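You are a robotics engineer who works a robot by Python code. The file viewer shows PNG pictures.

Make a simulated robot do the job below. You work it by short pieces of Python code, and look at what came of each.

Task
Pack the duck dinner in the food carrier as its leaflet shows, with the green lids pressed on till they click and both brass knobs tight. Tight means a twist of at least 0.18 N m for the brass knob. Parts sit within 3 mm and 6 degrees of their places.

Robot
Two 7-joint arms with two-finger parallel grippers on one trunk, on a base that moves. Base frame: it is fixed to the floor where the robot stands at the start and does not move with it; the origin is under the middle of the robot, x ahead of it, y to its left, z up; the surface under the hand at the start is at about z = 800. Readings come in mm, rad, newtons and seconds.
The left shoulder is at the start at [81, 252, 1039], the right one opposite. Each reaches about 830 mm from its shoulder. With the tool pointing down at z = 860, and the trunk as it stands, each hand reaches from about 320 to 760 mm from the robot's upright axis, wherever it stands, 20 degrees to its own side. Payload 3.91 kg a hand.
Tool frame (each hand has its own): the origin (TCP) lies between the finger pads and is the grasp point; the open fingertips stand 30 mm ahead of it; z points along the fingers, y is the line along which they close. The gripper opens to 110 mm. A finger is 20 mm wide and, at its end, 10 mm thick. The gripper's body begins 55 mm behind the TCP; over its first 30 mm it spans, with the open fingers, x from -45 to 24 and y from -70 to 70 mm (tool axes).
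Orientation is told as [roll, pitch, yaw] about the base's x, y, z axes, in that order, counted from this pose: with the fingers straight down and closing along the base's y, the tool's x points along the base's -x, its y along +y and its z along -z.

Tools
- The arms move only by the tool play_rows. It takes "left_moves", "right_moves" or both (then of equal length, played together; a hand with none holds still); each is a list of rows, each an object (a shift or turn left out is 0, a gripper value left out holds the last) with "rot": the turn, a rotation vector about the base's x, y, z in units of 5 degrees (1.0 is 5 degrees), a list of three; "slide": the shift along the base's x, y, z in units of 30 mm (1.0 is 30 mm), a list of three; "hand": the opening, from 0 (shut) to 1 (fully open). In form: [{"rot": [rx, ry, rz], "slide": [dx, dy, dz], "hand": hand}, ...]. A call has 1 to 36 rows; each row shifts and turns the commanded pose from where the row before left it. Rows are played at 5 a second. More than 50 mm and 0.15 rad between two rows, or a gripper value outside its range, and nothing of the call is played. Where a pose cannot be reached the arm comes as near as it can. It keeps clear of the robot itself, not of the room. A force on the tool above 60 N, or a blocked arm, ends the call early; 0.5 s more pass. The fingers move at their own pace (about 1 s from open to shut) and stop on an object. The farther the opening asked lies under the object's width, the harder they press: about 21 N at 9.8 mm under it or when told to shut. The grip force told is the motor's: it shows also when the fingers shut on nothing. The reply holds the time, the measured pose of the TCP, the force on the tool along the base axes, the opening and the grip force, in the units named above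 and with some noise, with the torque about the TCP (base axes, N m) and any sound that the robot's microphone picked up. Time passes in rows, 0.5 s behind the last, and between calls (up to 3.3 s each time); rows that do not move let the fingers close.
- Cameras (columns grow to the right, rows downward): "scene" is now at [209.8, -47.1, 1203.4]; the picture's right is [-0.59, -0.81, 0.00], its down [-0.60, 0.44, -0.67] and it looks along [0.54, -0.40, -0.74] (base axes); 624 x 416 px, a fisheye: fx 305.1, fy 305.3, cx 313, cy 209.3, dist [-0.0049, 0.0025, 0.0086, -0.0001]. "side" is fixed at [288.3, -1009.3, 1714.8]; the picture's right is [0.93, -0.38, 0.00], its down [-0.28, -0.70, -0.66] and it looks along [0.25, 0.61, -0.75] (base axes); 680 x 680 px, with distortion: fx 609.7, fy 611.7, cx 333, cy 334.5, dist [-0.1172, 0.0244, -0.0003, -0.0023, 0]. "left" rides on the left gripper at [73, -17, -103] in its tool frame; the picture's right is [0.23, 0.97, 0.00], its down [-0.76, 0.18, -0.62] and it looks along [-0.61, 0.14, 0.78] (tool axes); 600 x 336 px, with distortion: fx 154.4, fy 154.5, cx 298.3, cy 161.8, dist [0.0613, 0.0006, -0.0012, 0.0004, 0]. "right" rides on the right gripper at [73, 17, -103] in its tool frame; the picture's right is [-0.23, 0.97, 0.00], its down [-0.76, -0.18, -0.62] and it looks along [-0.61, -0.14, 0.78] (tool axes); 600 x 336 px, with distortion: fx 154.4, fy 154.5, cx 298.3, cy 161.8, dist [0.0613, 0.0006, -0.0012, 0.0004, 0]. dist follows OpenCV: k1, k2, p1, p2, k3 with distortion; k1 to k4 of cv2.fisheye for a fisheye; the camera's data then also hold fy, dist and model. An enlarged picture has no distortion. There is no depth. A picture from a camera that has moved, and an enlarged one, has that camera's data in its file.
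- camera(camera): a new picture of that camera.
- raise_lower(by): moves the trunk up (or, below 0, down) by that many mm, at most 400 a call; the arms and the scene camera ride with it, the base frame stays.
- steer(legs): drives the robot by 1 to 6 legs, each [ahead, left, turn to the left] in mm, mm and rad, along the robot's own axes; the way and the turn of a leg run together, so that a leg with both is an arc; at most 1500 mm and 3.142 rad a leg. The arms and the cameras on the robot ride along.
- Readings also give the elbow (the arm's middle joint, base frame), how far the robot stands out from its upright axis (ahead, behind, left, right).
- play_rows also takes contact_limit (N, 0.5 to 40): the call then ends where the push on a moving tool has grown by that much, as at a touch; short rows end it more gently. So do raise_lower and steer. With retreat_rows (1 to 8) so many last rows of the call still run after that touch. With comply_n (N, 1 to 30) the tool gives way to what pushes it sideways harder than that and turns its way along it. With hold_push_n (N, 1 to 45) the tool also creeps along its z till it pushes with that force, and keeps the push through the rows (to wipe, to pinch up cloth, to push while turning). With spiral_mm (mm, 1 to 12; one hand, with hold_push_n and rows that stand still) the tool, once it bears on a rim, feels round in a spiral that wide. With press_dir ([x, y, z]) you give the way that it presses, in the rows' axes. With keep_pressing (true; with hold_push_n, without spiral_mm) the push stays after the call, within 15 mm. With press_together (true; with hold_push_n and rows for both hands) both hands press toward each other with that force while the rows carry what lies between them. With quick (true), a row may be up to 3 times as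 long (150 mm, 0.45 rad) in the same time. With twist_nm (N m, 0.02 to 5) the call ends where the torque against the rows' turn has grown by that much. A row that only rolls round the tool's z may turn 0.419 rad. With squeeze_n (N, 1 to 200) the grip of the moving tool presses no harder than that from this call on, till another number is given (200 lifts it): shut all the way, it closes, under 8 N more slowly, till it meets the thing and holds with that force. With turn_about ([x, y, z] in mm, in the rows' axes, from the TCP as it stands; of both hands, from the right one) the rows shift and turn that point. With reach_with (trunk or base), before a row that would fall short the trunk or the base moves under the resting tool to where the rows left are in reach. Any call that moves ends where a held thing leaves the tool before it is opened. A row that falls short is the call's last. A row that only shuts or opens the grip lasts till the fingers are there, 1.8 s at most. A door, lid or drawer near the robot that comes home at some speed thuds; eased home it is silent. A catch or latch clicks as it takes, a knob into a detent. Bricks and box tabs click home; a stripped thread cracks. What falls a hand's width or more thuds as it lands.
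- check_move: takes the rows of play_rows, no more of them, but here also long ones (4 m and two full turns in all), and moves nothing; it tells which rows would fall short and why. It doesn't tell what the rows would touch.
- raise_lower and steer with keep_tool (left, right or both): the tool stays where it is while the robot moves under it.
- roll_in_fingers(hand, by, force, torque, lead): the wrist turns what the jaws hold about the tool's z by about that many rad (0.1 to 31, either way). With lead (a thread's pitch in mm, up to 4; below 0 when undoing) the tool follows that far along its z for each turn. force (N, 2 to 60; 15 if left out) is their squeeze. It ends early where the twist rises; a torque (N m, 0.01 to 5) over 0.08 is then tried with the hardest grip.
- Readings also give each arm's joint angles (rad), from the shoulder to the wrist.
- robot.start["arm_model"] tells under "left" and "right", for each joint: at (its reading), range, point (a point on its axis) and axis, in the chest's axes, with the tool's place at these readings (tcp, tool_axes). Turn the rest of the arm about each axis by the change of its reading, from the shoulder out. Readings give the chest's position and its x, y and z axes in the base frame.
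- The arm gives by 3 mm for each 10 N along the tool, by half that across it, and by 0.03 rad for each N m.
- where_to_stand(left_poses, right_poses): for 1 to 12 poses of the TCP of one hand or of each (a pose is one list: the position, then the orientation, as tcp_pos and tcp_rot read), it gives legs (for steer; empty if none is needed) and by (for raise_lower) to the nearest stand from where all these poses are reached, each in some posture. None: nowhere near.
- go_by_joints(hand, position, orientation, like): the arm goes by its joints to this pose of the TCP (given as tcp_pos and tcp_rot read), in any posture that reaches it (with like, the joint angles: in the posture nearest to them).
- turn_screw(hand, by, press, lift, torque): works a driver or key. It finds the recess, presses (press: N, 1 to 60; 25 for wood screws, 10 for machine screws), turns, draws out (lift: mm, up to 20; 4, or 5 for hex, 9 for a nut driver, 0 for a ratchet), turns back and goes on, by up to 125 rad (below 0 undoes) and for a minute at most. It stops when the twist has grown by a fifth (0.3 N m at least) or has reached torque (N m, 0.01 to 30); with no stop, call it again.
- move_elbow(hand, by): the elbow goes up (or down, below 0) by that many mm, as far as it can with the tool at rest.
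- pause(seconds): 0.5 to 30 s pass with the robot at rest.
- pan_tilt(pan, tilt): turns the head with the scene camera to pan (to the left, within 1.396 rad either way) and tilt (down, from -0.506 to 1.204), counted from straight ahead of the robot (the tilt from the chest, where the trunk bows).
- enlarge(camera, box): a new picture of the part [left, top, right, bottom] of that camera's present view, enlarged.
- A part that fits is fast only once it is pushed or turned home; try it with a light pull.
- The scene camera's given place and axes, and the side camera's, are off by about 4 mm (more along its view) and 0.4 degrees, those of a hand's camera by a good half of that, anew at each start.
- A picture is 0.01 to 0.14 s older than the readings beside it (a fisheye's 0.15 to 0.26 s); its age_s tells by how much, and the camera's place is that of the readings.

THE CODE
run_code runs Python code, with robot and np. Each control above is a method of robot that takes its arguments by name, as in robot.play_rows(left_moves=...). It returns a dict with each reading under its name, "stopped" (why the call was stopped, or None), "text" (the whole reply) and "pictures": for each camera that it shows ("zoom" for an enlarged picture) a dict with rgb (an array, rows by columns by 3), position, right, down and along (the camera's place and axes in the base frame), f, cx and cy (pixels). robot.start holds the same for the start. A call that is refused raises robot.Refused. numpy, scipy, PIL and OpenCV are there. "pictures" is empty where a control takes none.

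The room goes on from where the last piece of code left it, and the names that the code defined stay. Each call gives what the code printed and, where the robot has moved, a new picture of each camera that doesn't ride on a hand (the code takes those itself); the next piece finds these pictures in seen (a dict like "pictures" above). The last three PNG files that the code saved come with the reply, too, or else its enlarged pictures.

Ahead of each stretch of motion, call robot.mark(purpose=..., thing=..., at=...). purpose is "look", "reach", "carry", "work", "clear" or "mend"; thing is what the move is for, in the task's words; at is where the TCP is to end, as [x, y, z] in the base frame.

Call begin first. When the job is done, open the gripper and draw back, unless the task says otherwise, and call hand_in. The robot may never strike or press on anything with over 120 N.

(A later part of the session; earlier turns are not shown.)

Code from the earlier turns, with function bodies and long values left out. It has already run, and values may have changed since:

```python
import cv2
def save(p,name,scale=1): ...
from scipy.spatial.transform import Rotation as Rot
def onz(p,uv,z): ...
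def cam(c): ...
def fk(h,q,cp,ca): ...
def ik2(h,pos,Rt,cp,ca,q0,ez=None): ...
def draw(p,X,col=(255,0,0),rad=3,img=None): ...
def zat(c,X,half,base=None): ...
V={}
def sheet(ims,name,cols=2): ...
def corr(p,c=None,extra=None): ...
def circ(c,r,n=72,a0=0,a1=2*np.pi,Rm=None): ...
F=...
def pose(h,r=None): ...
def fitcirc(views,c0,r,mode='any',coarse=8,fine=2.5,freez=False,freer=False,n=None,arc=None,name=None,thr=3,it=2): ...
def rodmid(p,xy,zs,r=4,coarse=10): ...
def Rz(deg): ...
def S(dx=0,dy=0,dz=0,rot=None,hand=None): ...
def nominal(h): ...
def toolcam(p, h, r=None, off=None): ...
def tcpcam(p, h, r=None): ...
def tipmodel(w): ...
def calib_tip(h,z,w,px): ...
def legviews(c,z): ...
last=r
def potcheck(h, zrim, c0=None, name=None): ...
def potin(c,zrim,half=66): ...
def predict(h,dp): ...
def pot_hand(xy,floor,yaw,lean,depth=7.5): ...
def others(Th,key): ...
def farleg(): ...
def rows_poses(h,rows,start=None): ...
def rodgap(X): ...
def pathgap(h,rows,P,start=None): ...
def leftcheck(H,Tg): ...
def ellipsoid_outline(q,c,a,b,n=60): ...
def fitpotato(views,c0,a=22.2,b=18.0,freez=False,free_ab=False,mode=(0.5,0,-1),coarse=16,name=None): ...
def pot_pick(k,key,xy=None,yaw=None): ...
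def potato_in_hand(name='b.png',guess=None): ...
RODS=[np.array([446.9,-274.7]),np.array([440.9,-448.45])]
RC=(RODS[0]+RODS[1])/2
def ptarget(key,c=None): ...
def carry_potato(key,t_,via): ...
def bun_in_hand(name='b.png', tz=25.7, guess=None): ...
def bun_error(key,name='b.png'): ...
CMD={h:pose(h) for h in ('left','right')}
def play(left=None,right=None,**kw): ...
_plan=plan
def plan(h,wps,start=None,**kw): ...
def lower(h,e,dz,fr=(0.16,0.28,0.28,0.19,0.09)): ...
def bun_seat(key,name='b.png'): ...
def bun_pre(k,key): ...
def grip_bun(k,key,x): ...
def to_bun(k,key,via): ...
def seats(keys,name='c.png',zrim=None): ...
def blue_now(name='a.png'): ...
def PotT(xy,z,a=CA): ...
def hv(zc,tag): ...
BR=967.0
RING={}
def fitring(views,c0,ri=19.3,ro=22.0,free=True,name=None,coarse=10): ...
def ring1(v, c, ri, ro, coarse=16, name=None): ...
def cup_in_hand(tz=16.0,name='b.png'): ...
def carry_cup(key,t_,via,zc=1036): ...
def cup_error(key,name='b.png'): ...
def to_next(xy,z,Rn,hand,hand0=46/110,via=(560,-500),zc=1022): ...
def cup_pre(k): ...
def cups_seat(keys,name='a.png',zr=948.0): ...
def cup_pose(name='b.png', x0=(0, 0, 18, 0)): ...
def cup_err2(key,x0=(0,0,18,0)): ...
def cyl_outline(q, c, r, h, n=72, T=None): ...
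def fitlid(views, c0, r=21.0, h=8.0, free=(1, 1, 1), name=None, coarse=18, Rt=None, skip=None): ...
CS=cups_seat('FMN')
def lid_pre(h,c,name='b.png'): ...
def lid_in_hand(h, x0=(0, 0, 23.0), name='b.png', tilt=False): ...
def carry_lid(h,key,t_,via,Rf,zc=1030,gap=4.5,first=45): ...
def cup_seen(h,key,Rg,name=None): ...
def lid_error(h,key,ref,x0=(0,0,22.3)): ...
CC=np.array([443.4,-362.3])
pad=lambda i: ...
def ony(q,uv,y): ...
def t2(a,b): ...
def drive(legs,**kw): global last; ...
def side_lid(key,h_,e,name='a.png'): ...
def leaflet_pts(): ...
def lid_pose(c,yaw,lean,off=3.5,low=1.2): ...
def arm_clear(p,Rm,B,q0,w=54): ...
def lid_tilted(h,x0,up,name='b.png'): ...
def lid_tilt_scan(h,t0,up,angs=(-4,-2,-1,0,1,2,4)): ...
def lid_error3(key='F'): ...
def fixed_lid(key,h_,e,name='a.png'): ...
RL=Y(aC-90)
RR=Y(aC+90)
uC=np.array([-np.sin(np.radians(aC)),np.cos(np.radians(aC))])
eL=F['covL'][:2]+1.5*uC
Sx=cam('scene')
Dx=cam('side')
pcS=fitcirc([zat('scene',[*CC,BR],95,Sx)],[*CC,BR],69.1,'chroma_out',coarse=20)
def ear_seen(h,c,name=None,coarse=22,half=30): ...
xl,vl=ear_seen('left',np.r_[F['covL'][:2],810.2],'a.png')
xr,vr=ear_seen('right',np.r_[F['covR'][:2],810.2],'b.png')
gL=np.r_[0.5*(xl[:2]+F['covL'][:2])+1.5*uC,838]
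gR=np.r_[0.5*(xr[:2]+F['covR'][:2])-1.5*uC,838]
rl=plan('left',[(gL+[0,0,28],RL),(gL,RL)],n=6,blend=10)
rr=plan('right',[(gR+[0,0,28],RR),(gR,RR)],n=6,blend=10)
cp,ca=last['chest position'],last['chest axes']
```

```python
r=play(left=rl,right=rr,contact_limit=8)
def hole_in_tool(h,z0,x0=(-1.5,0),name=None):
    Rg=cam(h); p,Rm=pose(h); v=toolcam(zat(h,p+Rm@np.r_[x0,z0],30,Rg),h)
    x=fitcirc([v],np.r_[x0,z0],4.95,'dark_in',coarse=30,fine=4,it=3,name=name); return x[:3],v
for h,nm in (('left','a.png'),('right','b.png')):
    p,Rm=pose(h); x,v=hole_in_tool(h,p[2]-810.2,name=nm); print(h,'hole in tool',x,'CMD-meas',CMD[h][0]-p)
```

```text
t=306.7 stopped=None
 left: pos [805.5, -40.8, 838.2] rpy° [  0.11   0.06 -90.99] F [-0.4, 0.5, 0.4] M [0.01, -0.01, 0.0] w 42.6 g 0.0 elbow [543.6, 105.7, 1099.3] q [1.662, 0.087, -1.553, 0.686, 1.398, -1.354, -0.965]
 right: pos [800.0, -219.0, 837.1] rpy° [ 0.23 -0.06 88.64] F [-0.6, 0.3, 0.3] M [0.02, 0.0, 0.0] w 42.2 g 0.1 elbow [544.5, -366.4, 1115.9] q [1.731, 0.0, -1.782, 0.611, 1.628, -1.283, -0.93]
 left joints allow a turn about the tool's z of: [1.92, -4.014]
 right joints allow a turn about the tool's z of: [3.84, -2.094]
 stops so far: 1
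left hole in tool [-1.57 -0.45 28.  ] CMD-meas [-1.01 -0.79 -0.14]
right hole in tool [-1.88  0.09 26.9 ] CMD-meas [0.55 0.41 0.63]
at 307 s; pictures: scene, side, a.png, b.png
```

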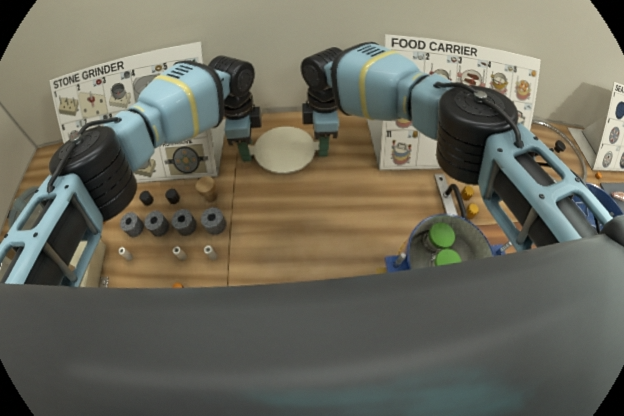

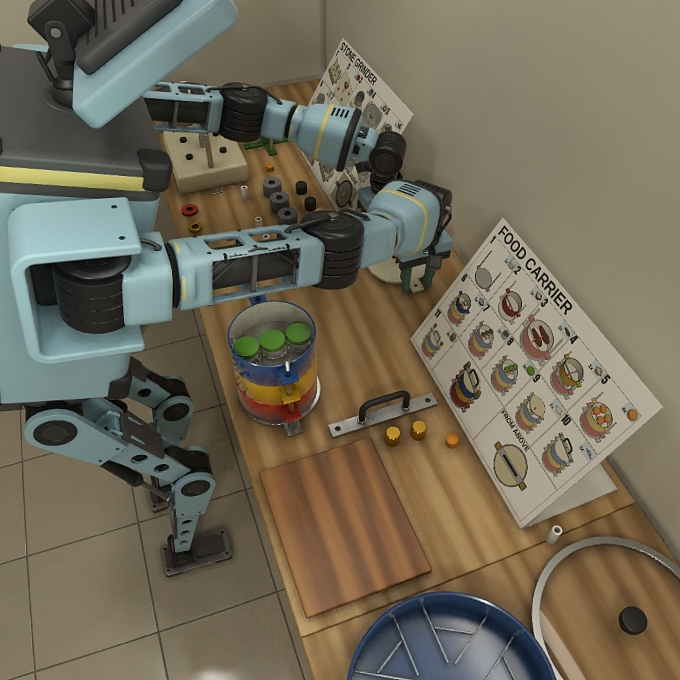

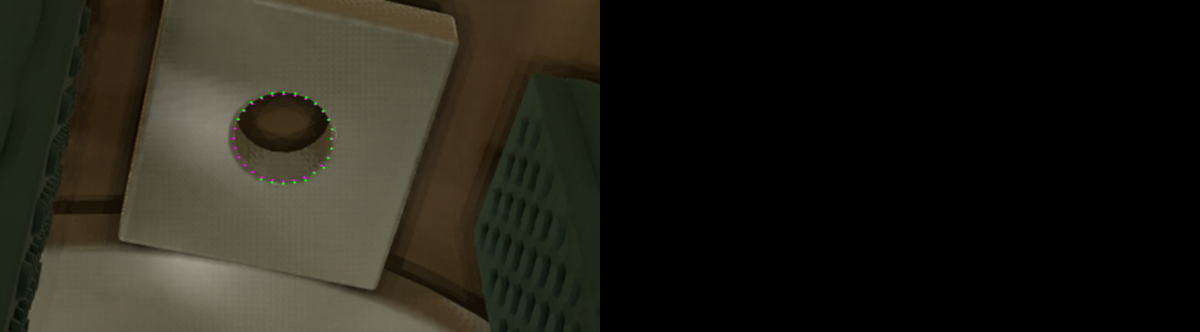

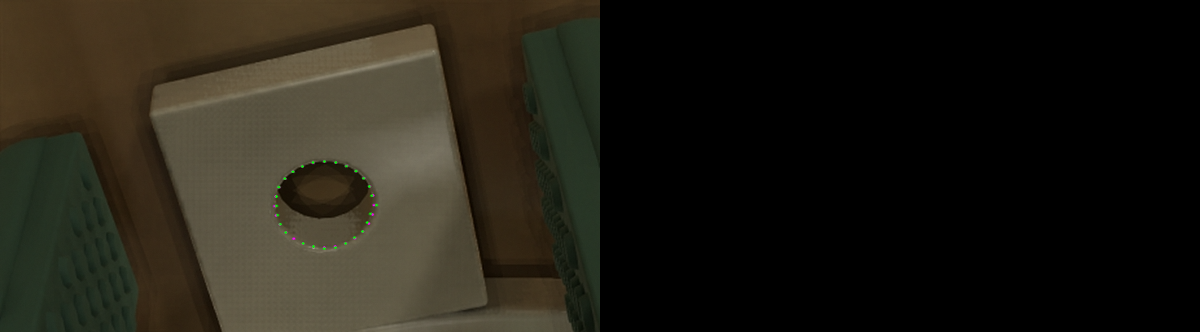

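```python
r=play(left=[S(dz=-3),S(dz=-2.7)],right=[S(dz=-3),S(dz=-2.5)],contact_limit=5)
r=play(left=[S(hand=0.0),S()],right=[S(hand=0.0),S()],squeeze_n=200)
HT={}
for h,nm in (('left','a.png'),('right','b.png')):
    p,Rm=pose(h); x,v=hole_in_tool(h,p[2]-810.2,name=nm); HT[h]=x; print(h,'hole in tool',x,'CMD-meas',CMD[h][0]-p)
```

```text
t=307.5 stopped=None
 left: pos [805.3, -42.2, 832.7] rpy° [  0.11   0.06 -90.99] F [-0.6, -0.4, 0.4] M [0.01, 0.0, 0.02] w 42.6 g 0.1 elbow [543.6, 105.8, 1096.2] q [1.655, 0.082, -1.553, 0.672, 1.395, -1.347, -0.972]
 right: pos [801.3, -217.9, 833.1] rpy° [ 0.23 -0.06 88.75] F [0.2, 0.6, 0.3] M [0.01, 0.02, -0.01] w 42.2 g 0.1 elbow [542.3, -363.9, 1113.8] q [1.719, -0.014, -1.78, 0.581, 1.627, -1.278, -0.946]
 left joints allow a turn about the tool's z of: [1.92, -4.014]
 right joints allow a turn about the tool's z of: [3.84, -1.92]
 stops so far: 1
t=308.5 stopped=None
 left: pos [804.7, -40.3, 832.4] rpy° [  0.11   0.06 -90.99] F [0.5, -0.2, 0.3] M [-0.06, -0.04, -0.04] w 27.9 g 21.1 elbow [543.2, 106.6, 1096.0] q [1.655, 0.084, -1.553, 0.674, 1.395, -1.347, -0.972]
 right: pos [801.3, -218.0, 833.1] rpy° [ 0.23 -0.06 88.75] F [-0.2, -1.1, 0.2] M [0.1, 0.01, 0.01] w 27.9 g 21.0 elbow [542.3, -363.9, 1113.8] q [1.719, -0.014, -1.78, 0.581, 1.627, -1.278, -0.946]
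 left_mean force: [0.18, 0.22, -0.02]
 right_mean force: [-0.13, 0.22, 0.46]
 left joints allow a turn about the tool's z of: [1.92, -4.014]
 right joints allow a turn about the tool's z of: [3.84, -1.92]
 stops so far: 1
left hole in tool [-2.61  0.05 22.2 ] CMD-meas [-0.21 -1.29 -0.04]
right hole in tool [-2.07 -0.09 22.9 ] CMD-meas [-0.75 -0.59 -0.87]
at 309 s; pictures: scene, side, a.png, b.png
```

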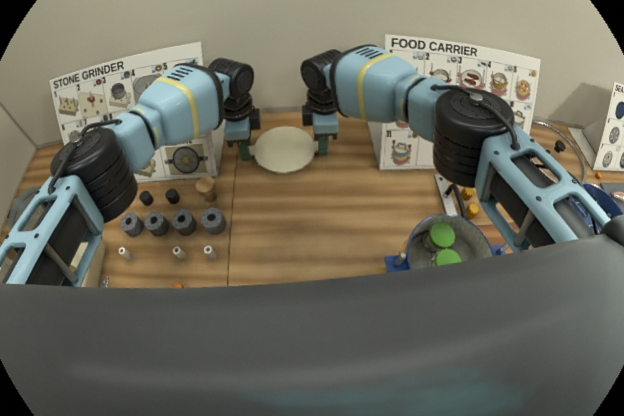

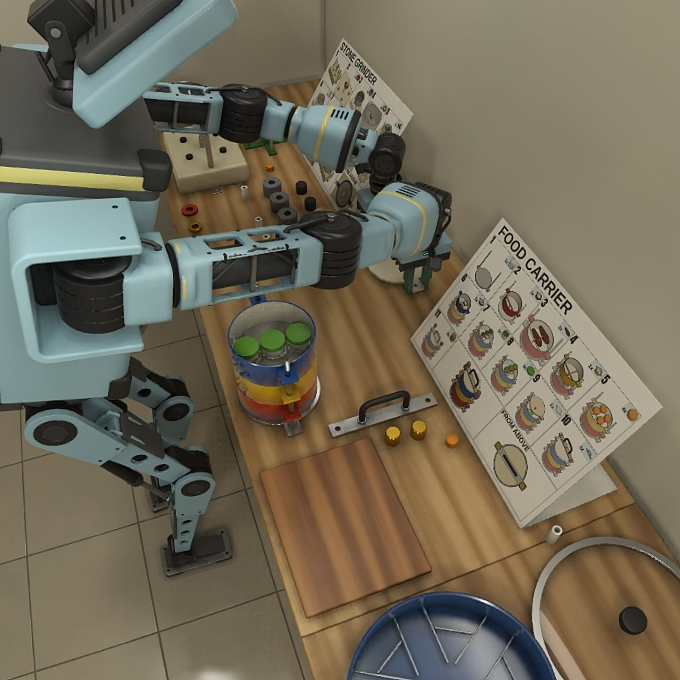

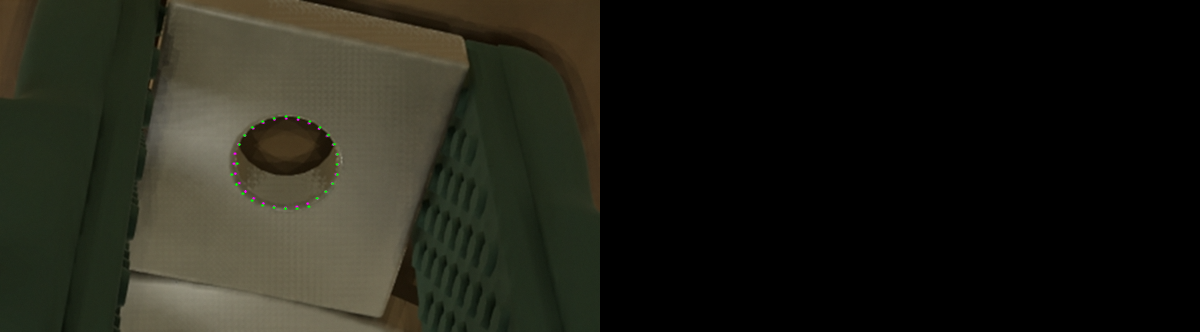

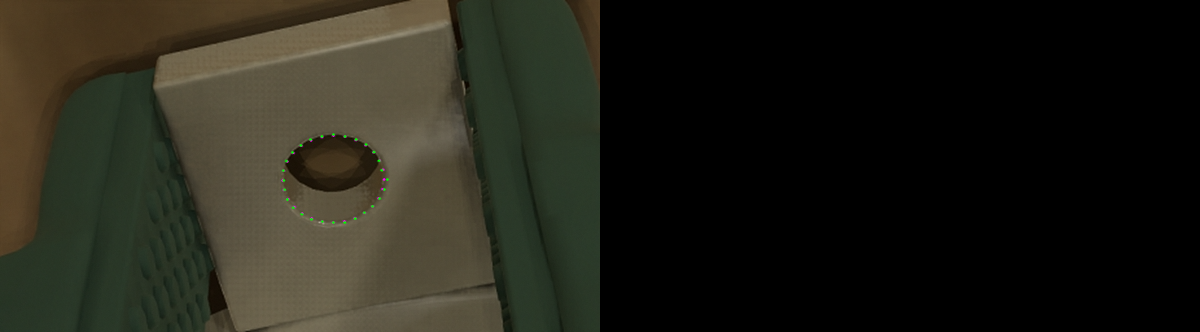

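```python
def plan2(wps,v=34,n=None,blend=22):
    """wps: (shift of the pair's middle, turn in degrees about z), from the commanded poses"""
    pl,Rl=CMD['left']; pr,Rr=CMD['right']; m=(pl+pr)/2
    mid=_plan('left',[(m+np.array(d,float),Rz(a)) for d,a in wps],v=v,w=0.1,n=n,start=(m,np.eye(3)),blend=blend)
    out={'left':[],'right':[]}; c=m.copy(); Rc=np.eye(3)
    for row in mid:
        c2=c+np.array(row['slide'])*30; R2=Rot.from_rotvec(np.radians(np.array(row['rot'])*5)).as_matrix()@Rc
        for h,p in (('left',pl),('right',pr)): out[h].append(dict(slide=(((c2+R2@(p-m))-(c+Rc@(p-m)))/30).tolist(),rot=row['rot']))
        c,Rc=c2,R2
    return out['left'],out['right']
rl,rr=plan2([((-3,0,40),0),((-75,0,150),0),((-218,0,226),0)],v=30)
print(len(rl),robot.check_move(left_moves=rl,right_moves=rr)['text'])
robot.mark(purpose='carry',thing='cream cover',at=[447,-273,994])
r=play(left=rl,right=rr)
for h,nm in (('left','a.png'),('right','b.png')):
    p,Rm=pose(h); x,v=hole_in_tool(h,HT[h][2],x0=HT[h][:2],name=nm); print(h,'hole in tool',x,'CMD-meas',CMD[h][0]-p)
```

```text
13 every row is in reach
t=311.6 stopped=None
 left: pos [585.6, -40.3, 1058.1] rpy° [  0.    -0.06 -90.87] F [2.0, -2.2, -0.7] M [-0.18, 0.07, 0.07] w 27.9 g 21.4 elbow [523.1, 257.8, 1197.2] q [1.957, 0.552, -1.408, 1.998, 1.656, -1.717, -0.124]
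 right: pos [583.3, -218.1, 1058.1] rpy° [ 0.17 -0.06 88.75] F [0.3, 0.8, -2.2] M [0.03, -0.06, 0.09] w 27.9 g 20.8 elbow [519.9, -520.2, 1268.1] q [2.196, 0.473, -1.676, 1.955, 1.791, -1.496, -0.096]
 left joints allow a turn about the tool's z of: [2.793, -3.142]
 right joints allow a turn about the tool's z of: [3.665, -2.793]
 stops so far: 1
left hole in tool [-2.56 -0.14 22.2 ] CMD-meas [ 0.63 -0.9   0.18]
right hole in tool [-2.11  0.31 22.9 ] CMD-meas [-0.52 -0.34  0.09]
at 312 s; pictures: scene, side, a.png, b.png
```

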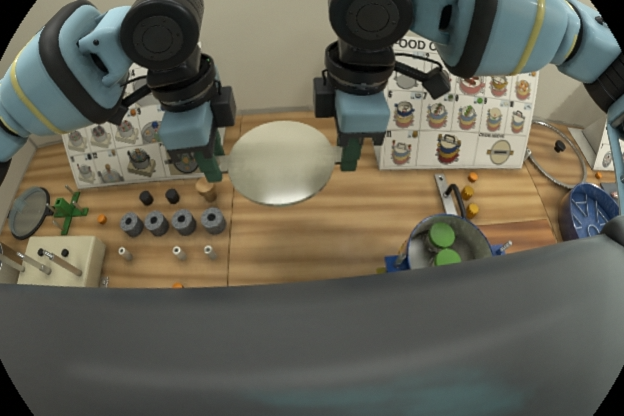

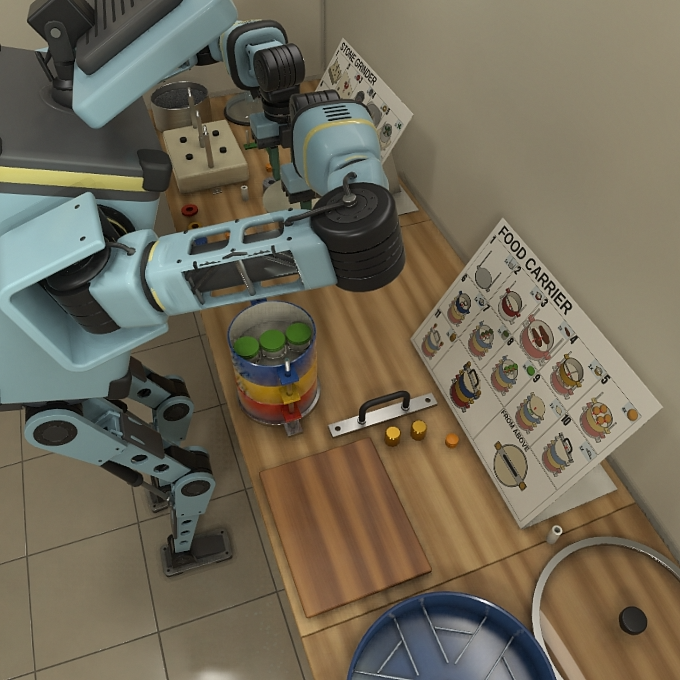

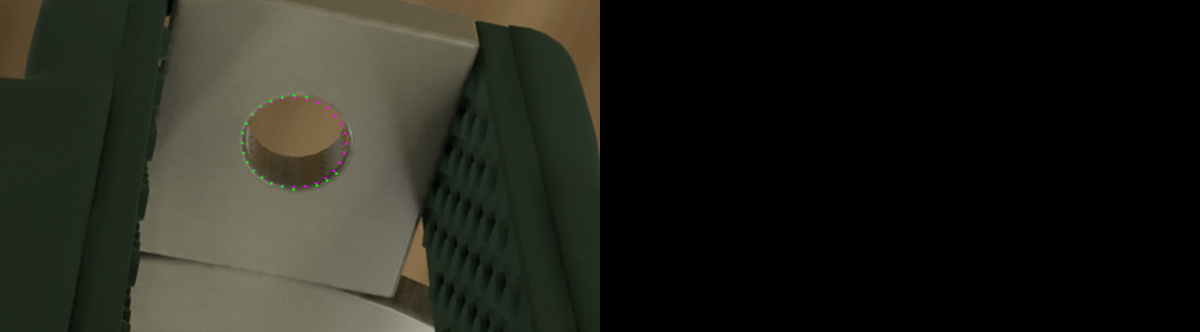

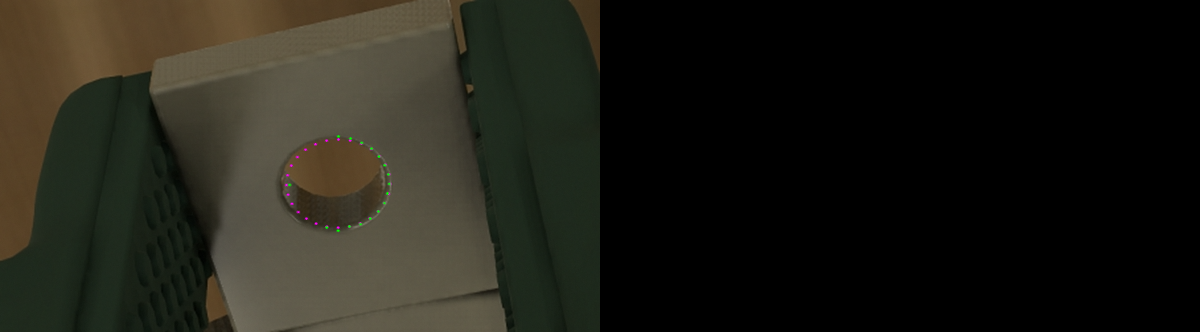

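```python
r=drive([[-137.5,-225.5,-0.021]])
Sx=cam('scene'); Dx=cam('side')
def both_views(zc):
    out={}
    for h,i in (('left',0),('right',1)):
        Rg=cam(h); out[h]=tcpcam(zat(h,[*RODS[i],zc],48,Rg),h)
    return out
W_=both_views(990)
sheet([W_['left']['rgb'],W_['right']['rgb'],zat('scene',[*RC,1000],120,Sx)['rgb'],zat('side',[*RC,1000],100,Dx)['rgb']],'a.png')
```

```text
None [23.4, -368.5, -0.021] [469.0, 280.0, 467.0, 438.0] [ 440.3 -273.  1057.1] [ 435.1 -451.1 1059.5] []
at 314 s; pictures: scene, side, a.png
```

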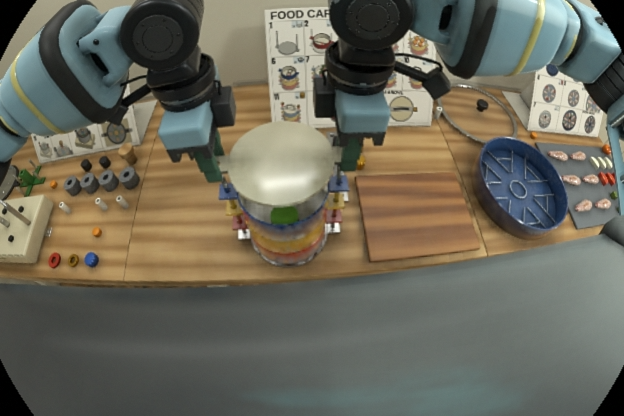

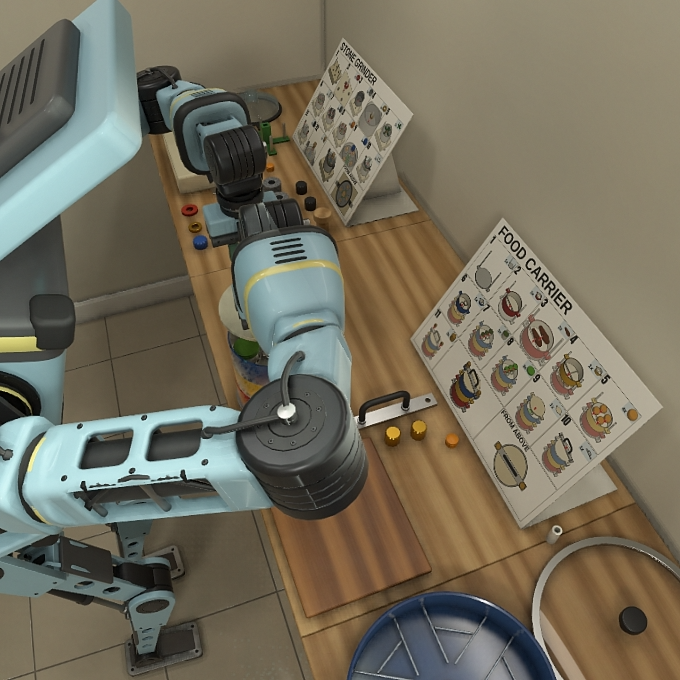

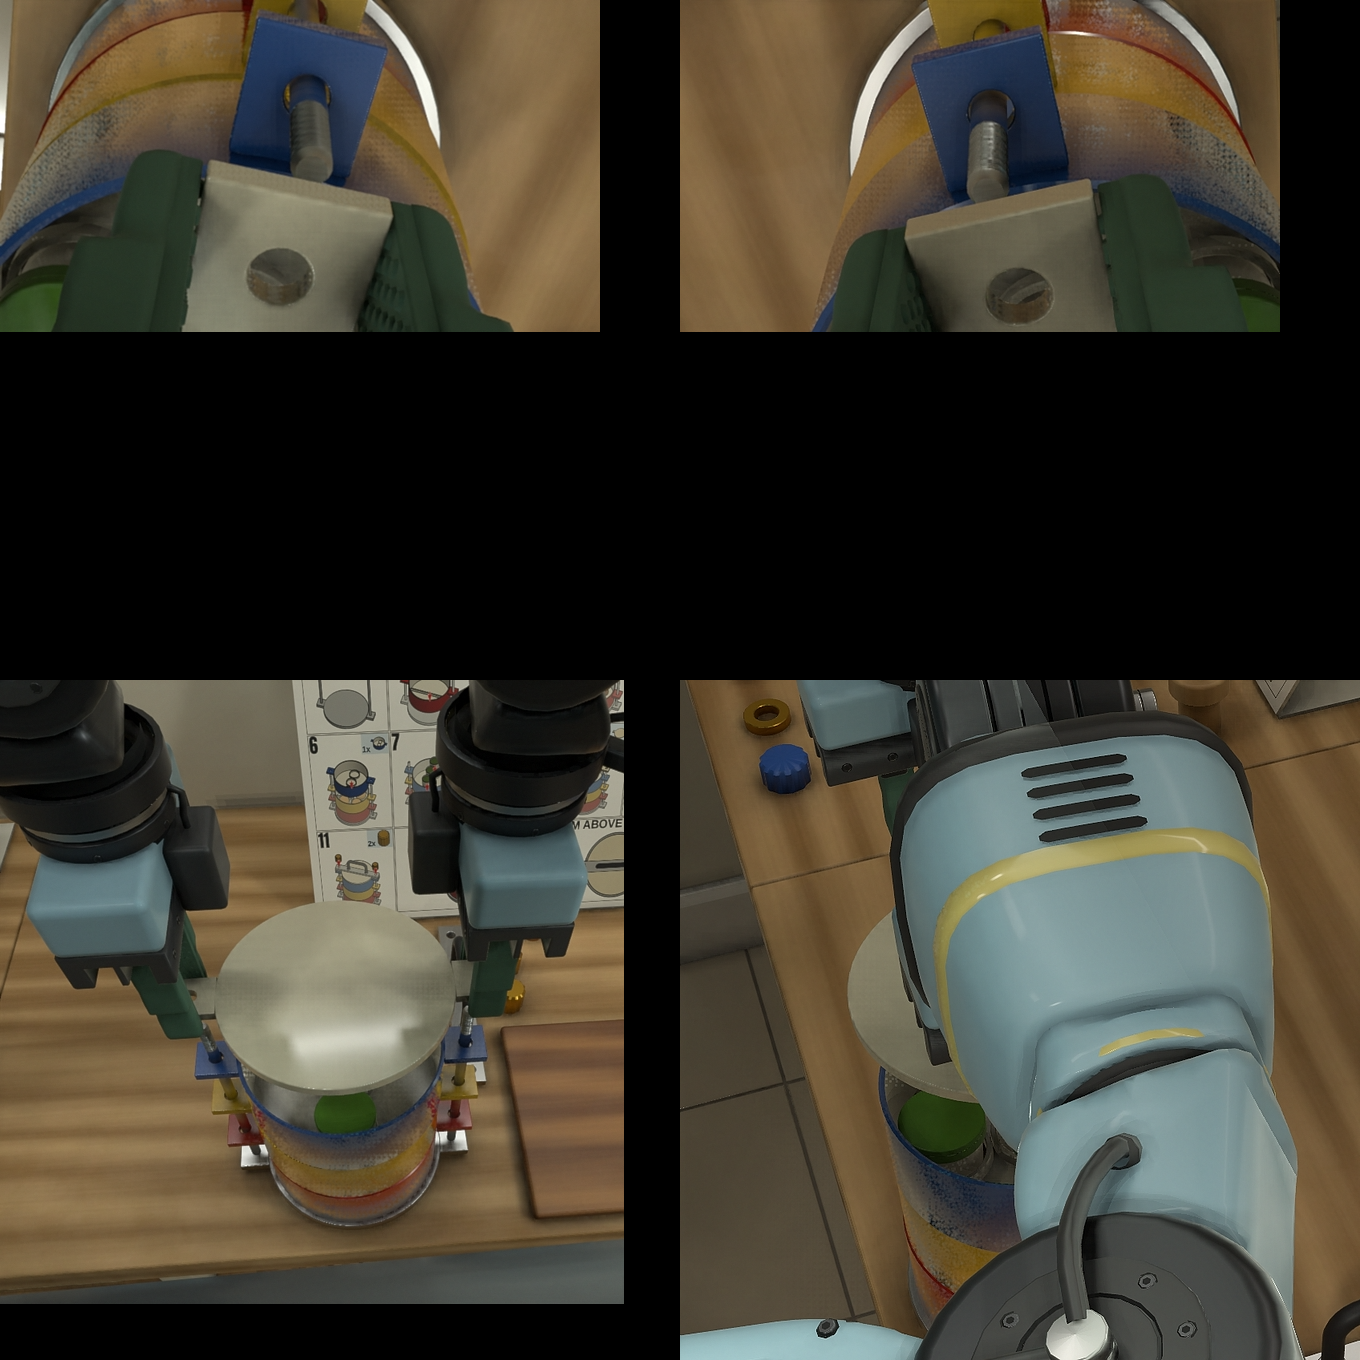

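```python
def tip_fit(v,xy,z=996.0,r=3.0,coarse=16,name=None):
    return fitcirc([v],np.r_[xy,z],r,'any',coarse=coarse,fine=2.5,it=3,name=name)
def ear_corners(h):
    pass
ims=[]
for h,i in (('left',0),('right',1)):
    Rg=cam(h); v=tcpcam(zat(h,[*RODS[i],985],24,Rg),h); V['tip'+h]=v; im=v['rgb'].copy(); q=corr(v)
    draw(q,circ([*RODS[i],996],3,28),(255,0,255),0.7,im); draw(q,circ([*(CC+(1-2*i)*87.05*np.array([0.04,0.999])),960.8],5,28),(0,255,255),0.7,im)
    ims.append(cv2.resize(im,None,fx=2,fy=2,interpolation=cv2.INTER_CUBIC))
save(np.vstack(ims),'a.png')
```

```text
at 314 s; pictures: a.png
```

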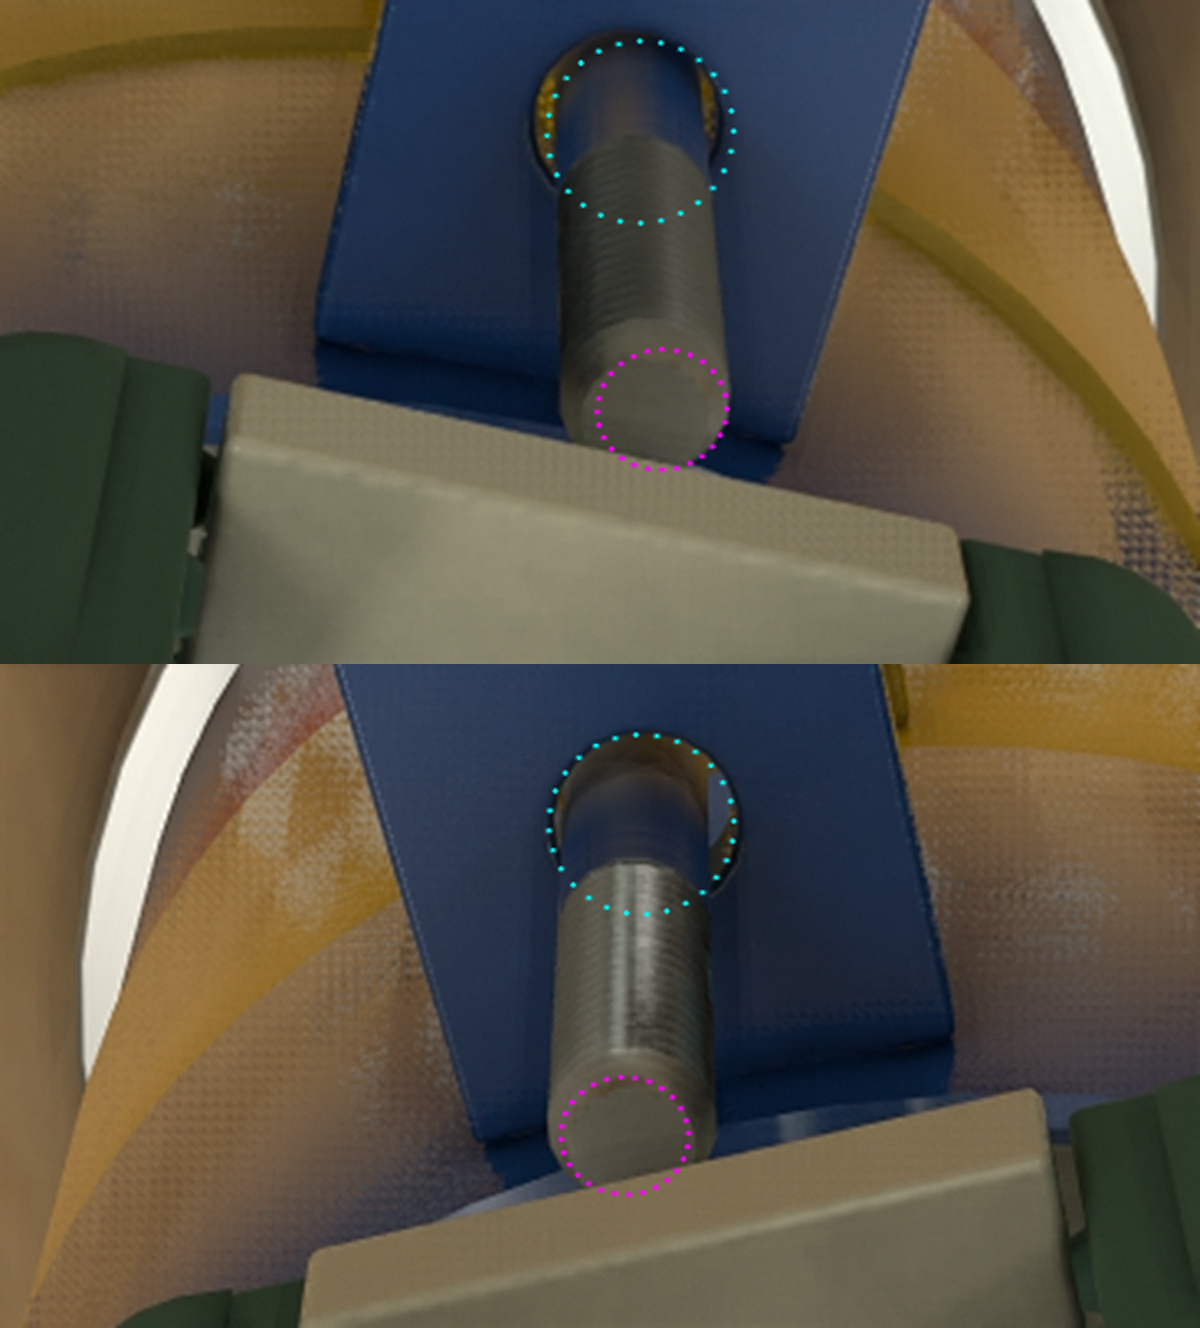

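```python
def blue_hole(h,i,Rg):
    c=np.r_[CC+(1-2*i)*87.05*np.array([0.04,0.999]),960.8]; v=tcpcam(zat(h,c,26,Rg),h)
    x=fitcirc([v],c,5.1,'dark_in',coarse=18,fine=3,it=3); return x,v
REF={}
for h,i in (('left',0),('right',1)):
    Rg=cam(h); x,v=blue_hole(h,i,Rg); m=rodmid(V['tip'+h],RODS[i],np.arange(976,992,1.),coarse=12)
    tip=np.ravel(onz(corr(V['tip'+h]),np.array([[326,205.] if i==0 else [316,238.]]),996))[:2]
    REF[h]=tip-x[:2]; p,Rm=pose(h); print(h,'blue hole',x[:2],'tip',tip,'rod line err',round(m[1]-m[0]@tip,2),'cover hole',(p+Rm@HT[h]).round(1))
rl,rr=plan2([((5.9,0.7,-15),-0.2),((5.9,0.7,-30.5),-0.2)],n=4,blend=5)
r=play(left=rl,right=rr,contact_limit=6)
def cover_err(name='a.png'):
    es=[]; ims=[]
    for h,i in (('left',0),('right',1)):
        Rg=cam(h); p,Rm=pose(h); x,v=blue_hole(h,i,Rg); c=p+Rm@(HT[h]+[0,0,5]); e=x[:2]+REF[h]-c[:2]; es.append(e)
        m=rodmid(v,RODS[i],np.arange(966,978,1.),coarse=12)
        print(h,'shift',e,'rod line',m[0].round(2),round(m[1]-m[0]@c[:2],2),'underside over tip',round(c[2]-996,1),'CMD-meas',CMD[h][0]-p)
        w=tcpcam(zat(h,[*RODS[i],985],40,Rg),h); im=w['rgb'].copy(); draw(corr(w),circ(x[:3],5.1,28),(0,255,255),0.7,im); draw(corr(w),circ(p+Rm@HT[h],5,28),(255,0,255),0.7,im); ims.append(im)
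    sheet(ims,name); return es
es=cover_err()
```

```text
left blue hole [ 445.95 -274.84] tip [ 446.5  -274.82] rod line err 0.34 cover hole [ 440.2 -275.7 1034.9]
right blue hole [ 439.38 -449.41] tip [ 440.59 -448.12] rod line err 0.03 cover hole [ 435.2 -449.  1036.6]
t=315.9 stopped=None
 left: pos [447.7, -274.0, 1028.2] rpy° [ -0.11   0.   -91.85] F [0.9, -0.1, -2.1] M [0.14, -0.04, 0.02] w 27.9 g 20.5 elbow [383.3, 26.6, 1182.4] q [1.904, 0.553, -1.443, 1.986, 1.59, -1.684, -0.145]
 right: pos [441.6, -451.1, 1029.7] rpy° [ 0.23 -0.17 87.89] F [-1.6, -0.4, -0.5] M [0.03, 0.01, 0.08] w 27.9 g 21.1 elbow [369.9, -750.6, 1250.6] q [2.14, 0.468, -1.707, 1.943, 1.728, -1.461, -0.103]
 left joints allow a turn about the tool's z of: [2.793, -3.142]
 right joints allow a turn about the tool's z of: [3.142, -2.793]
 stops so far: 1
left shift [1.62 0.63] rod line [-0.98 -0.2 ] -0.29 underside over tip 5.0 CMD-meas [-0.83  1.18 -1.12]
right shift [-0.36  1.69] rod line [ 0.98 -0.22] -0.71 underside over tip 5.8 CMD-meas [-0.64  0.5  -0.49]
at 316 s; pictures: scene, side, a.png
```

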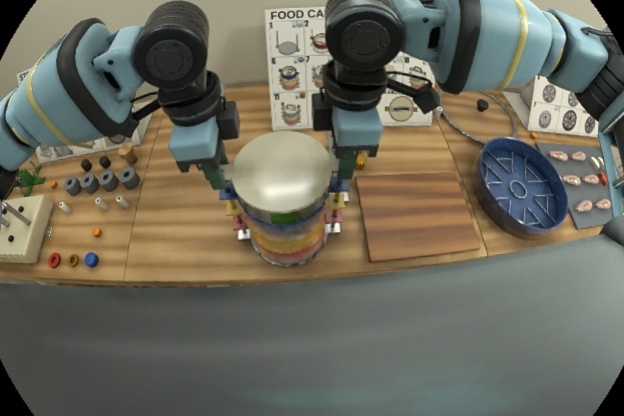

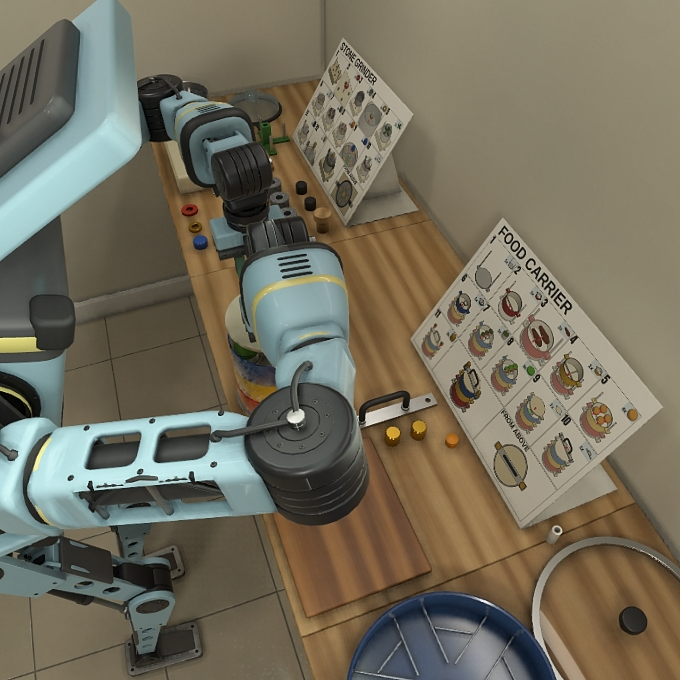

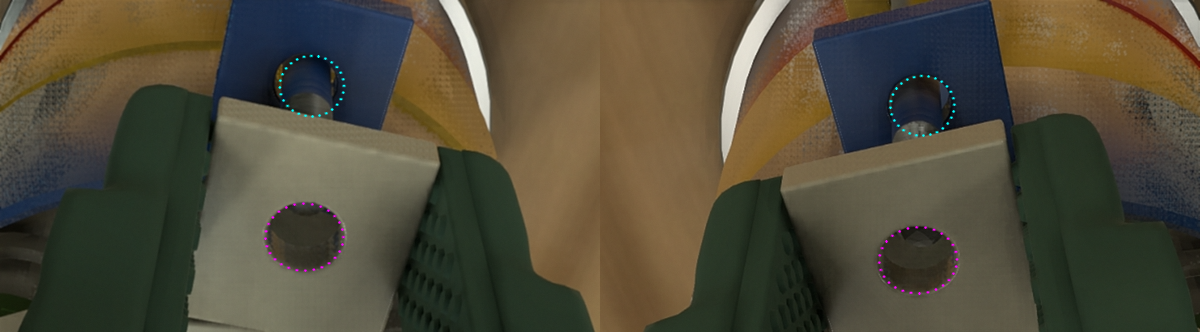

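```python
def head_offset(Sx,zs=np.arange(915,950,2.)):
    ms=[rodmid(zat('scene',[*RODS[i],935],30,Sx),RODS[i],zs,coarse=14) for i in (0,1)]
    return ms
Sx=cam('scene'); ms=head_offset(Sx)
for m,i in zip(ms,(0,1)): print('rod',i,m[0].round(2),'offset along normal',round(m[1]-m[0]@RODS[i],2))
v=zat('scene',[*RC,1006],110,Sx); cv=fitcirc([v],[*RC,1006.4],71.7,'any',coarse=8,freer=True,name='a.png'); print(cv,fitcirc.med,cv[:2]-RC)
```

```text
rod 0 [ 0.34 -0.94] offset along normal 0.1
rod 1 [-0.27 -0.96] offset along normal 0.19
[ 445.89 -363.03 1006.4    72.16] 0.1482669924154152 [ 1.99 -1.45]
at 316 s; pictures: a.png
```

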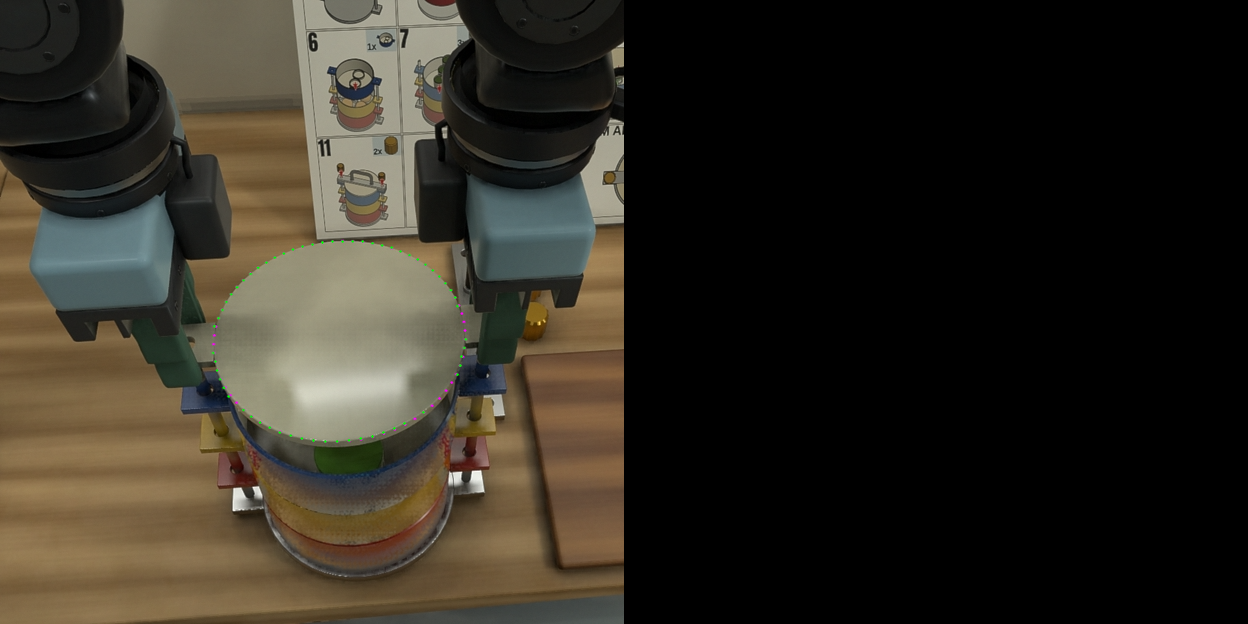

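```python
rowsL=[S(0,0.8,-1.5),S(0,0.3,-2.5),S(dz=-3),S(dz=-3.5),S(dz=-4),S(dz=-4)]; rowsR=[S(-0.2,0.8,-1.7),S(0,0.3,-2.7),S(dz=-3),S(dz=-3.5),S(dz=-4),S(dz=-4)]
r=play(left=rowsL,right=rowsR,contact_limit=4.5)
W_=both_views(985); Sx=cam('scene')
sheet([W_['left']['rgb'],W_['right']['rgb'],zat('scene',[*RC,985],110,Sx)['rgb']],'a.png')
```

```text
t=317.5 stopped=None
 left: pos [446.4, -271.6, 1007.5] rpy° [ -0.17  -0.06 -91.96] F [0.3, 0.7, -0.7] M [0.09, -0.03, -0.03] w 27.9 g 21.5 elbow [382.3, 30.5, 1171.5] q [1.869, 0.562, -1.464, 1.997, 1.548, -1.658, -0.148]
 right: pos [440.0, -449.5, 1009.9] rpy° [ 0.4  -0.29 87.72] F [1.0, -1.2, -0.4] M [0.01, 0.0, 0.03] w 27.9 g 21.1 elbow [374.4, -744.6, 1237.6] q [2.105, 0.461, -1.728, 1.948, 1.684, -1.436, -0.089]
 left joints allow a turn about the tool's z of: [2.793, -3.142]
 right joints allow a turn about the tool's z of: [3.142, -2.793]
 stops so far: 1
at 318 s; pictures: scene, side, a.png
```

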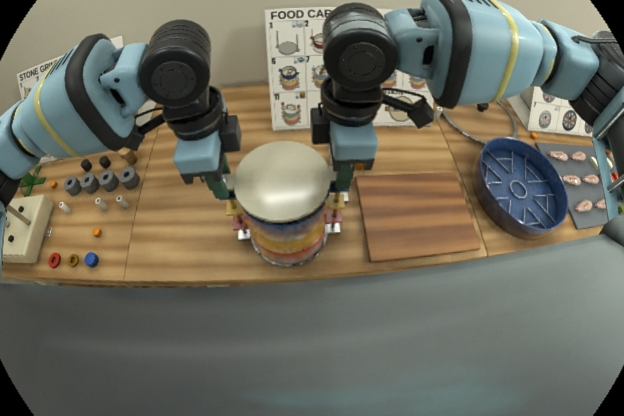

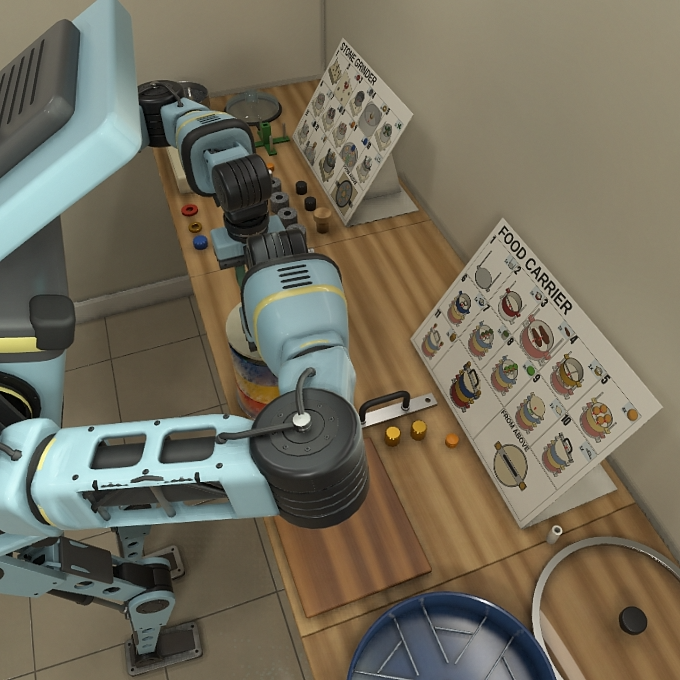

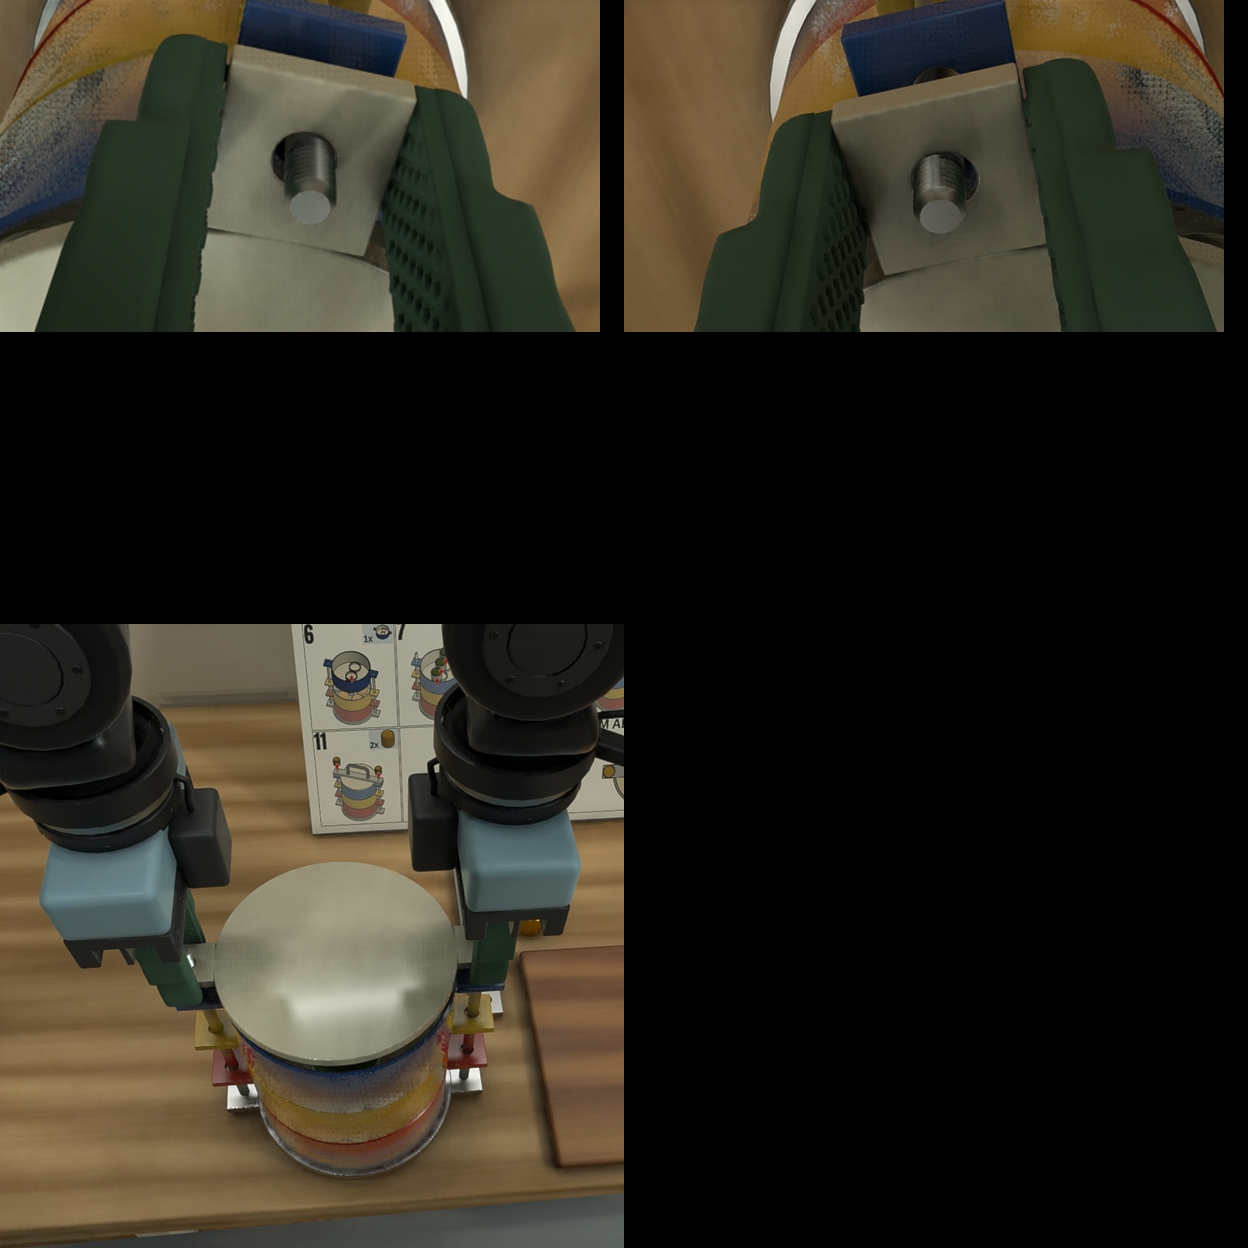

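```python
rowsL=[S(0.2,-0.5,-3),S(0.1,-0.3,-3),S(dz=-3),S(dz=-2.5),S(dz=-2),S(dz=-1.5)]; rowsR=[S(0.2,-0.5,-3.5),S(0.1,-0.3,-3.5),S(dz=-3),S(dz=-2.5),S(dz=-2),S(dz=-1.5)]
r=play(left=rowsL,right=rowsR,contact_limit=5)
W_=both_views(975); Sx=cam('scene'); Dx=cam('side')
sheet([W_['left']['rgb'],W_['right']['rgb'],zat('scene',[*RC,970],100,Sx)['rgb'],zat('side',[*(RC-[60,0]),965],40,Dx)['rgb']],'a.png')
for h in ('left','right'): p,Rm=pose(h); print(h,'ear top z',round((p+Rm@HT[h])[2],1))
```

```text
t=319.1 stopped=None
 left: pos [446.6, -273.2, 994.8] rpy° [  0.     0.06 -91.9 ] F [-0.3, 1.1, -0.4] M [0.13, 0.0, -0.09] w 27.9 g 20.9 elbow [381.2, 26.2, 1162.8] q [1.847, 0.559, -1.478, 1.993, 1.517, -1.642, -0.152]
 right: pos [441.1, -451.9, 994.5] rpy° [ 0.29 -0.29 87.72] F [0.6, -0.4, 1.6] M [0.05, -0.02, 0.01] w 27.9 g 21.4 elbow [372.6, -749.3, 1229.7] q [2.079, 0.464, -1.744, 1.951, 1.651, -1.419, -0.086]
 left joints allow a turn about the tool's z of: [2.793, -3.142]
 right joints allow a turn about the tool's z of: [3.142, -2.793]
 stops so far: 1
left ear top z 972.6
right ear top z 971.6
at 319 s; pictures: scene, side, a.png
```

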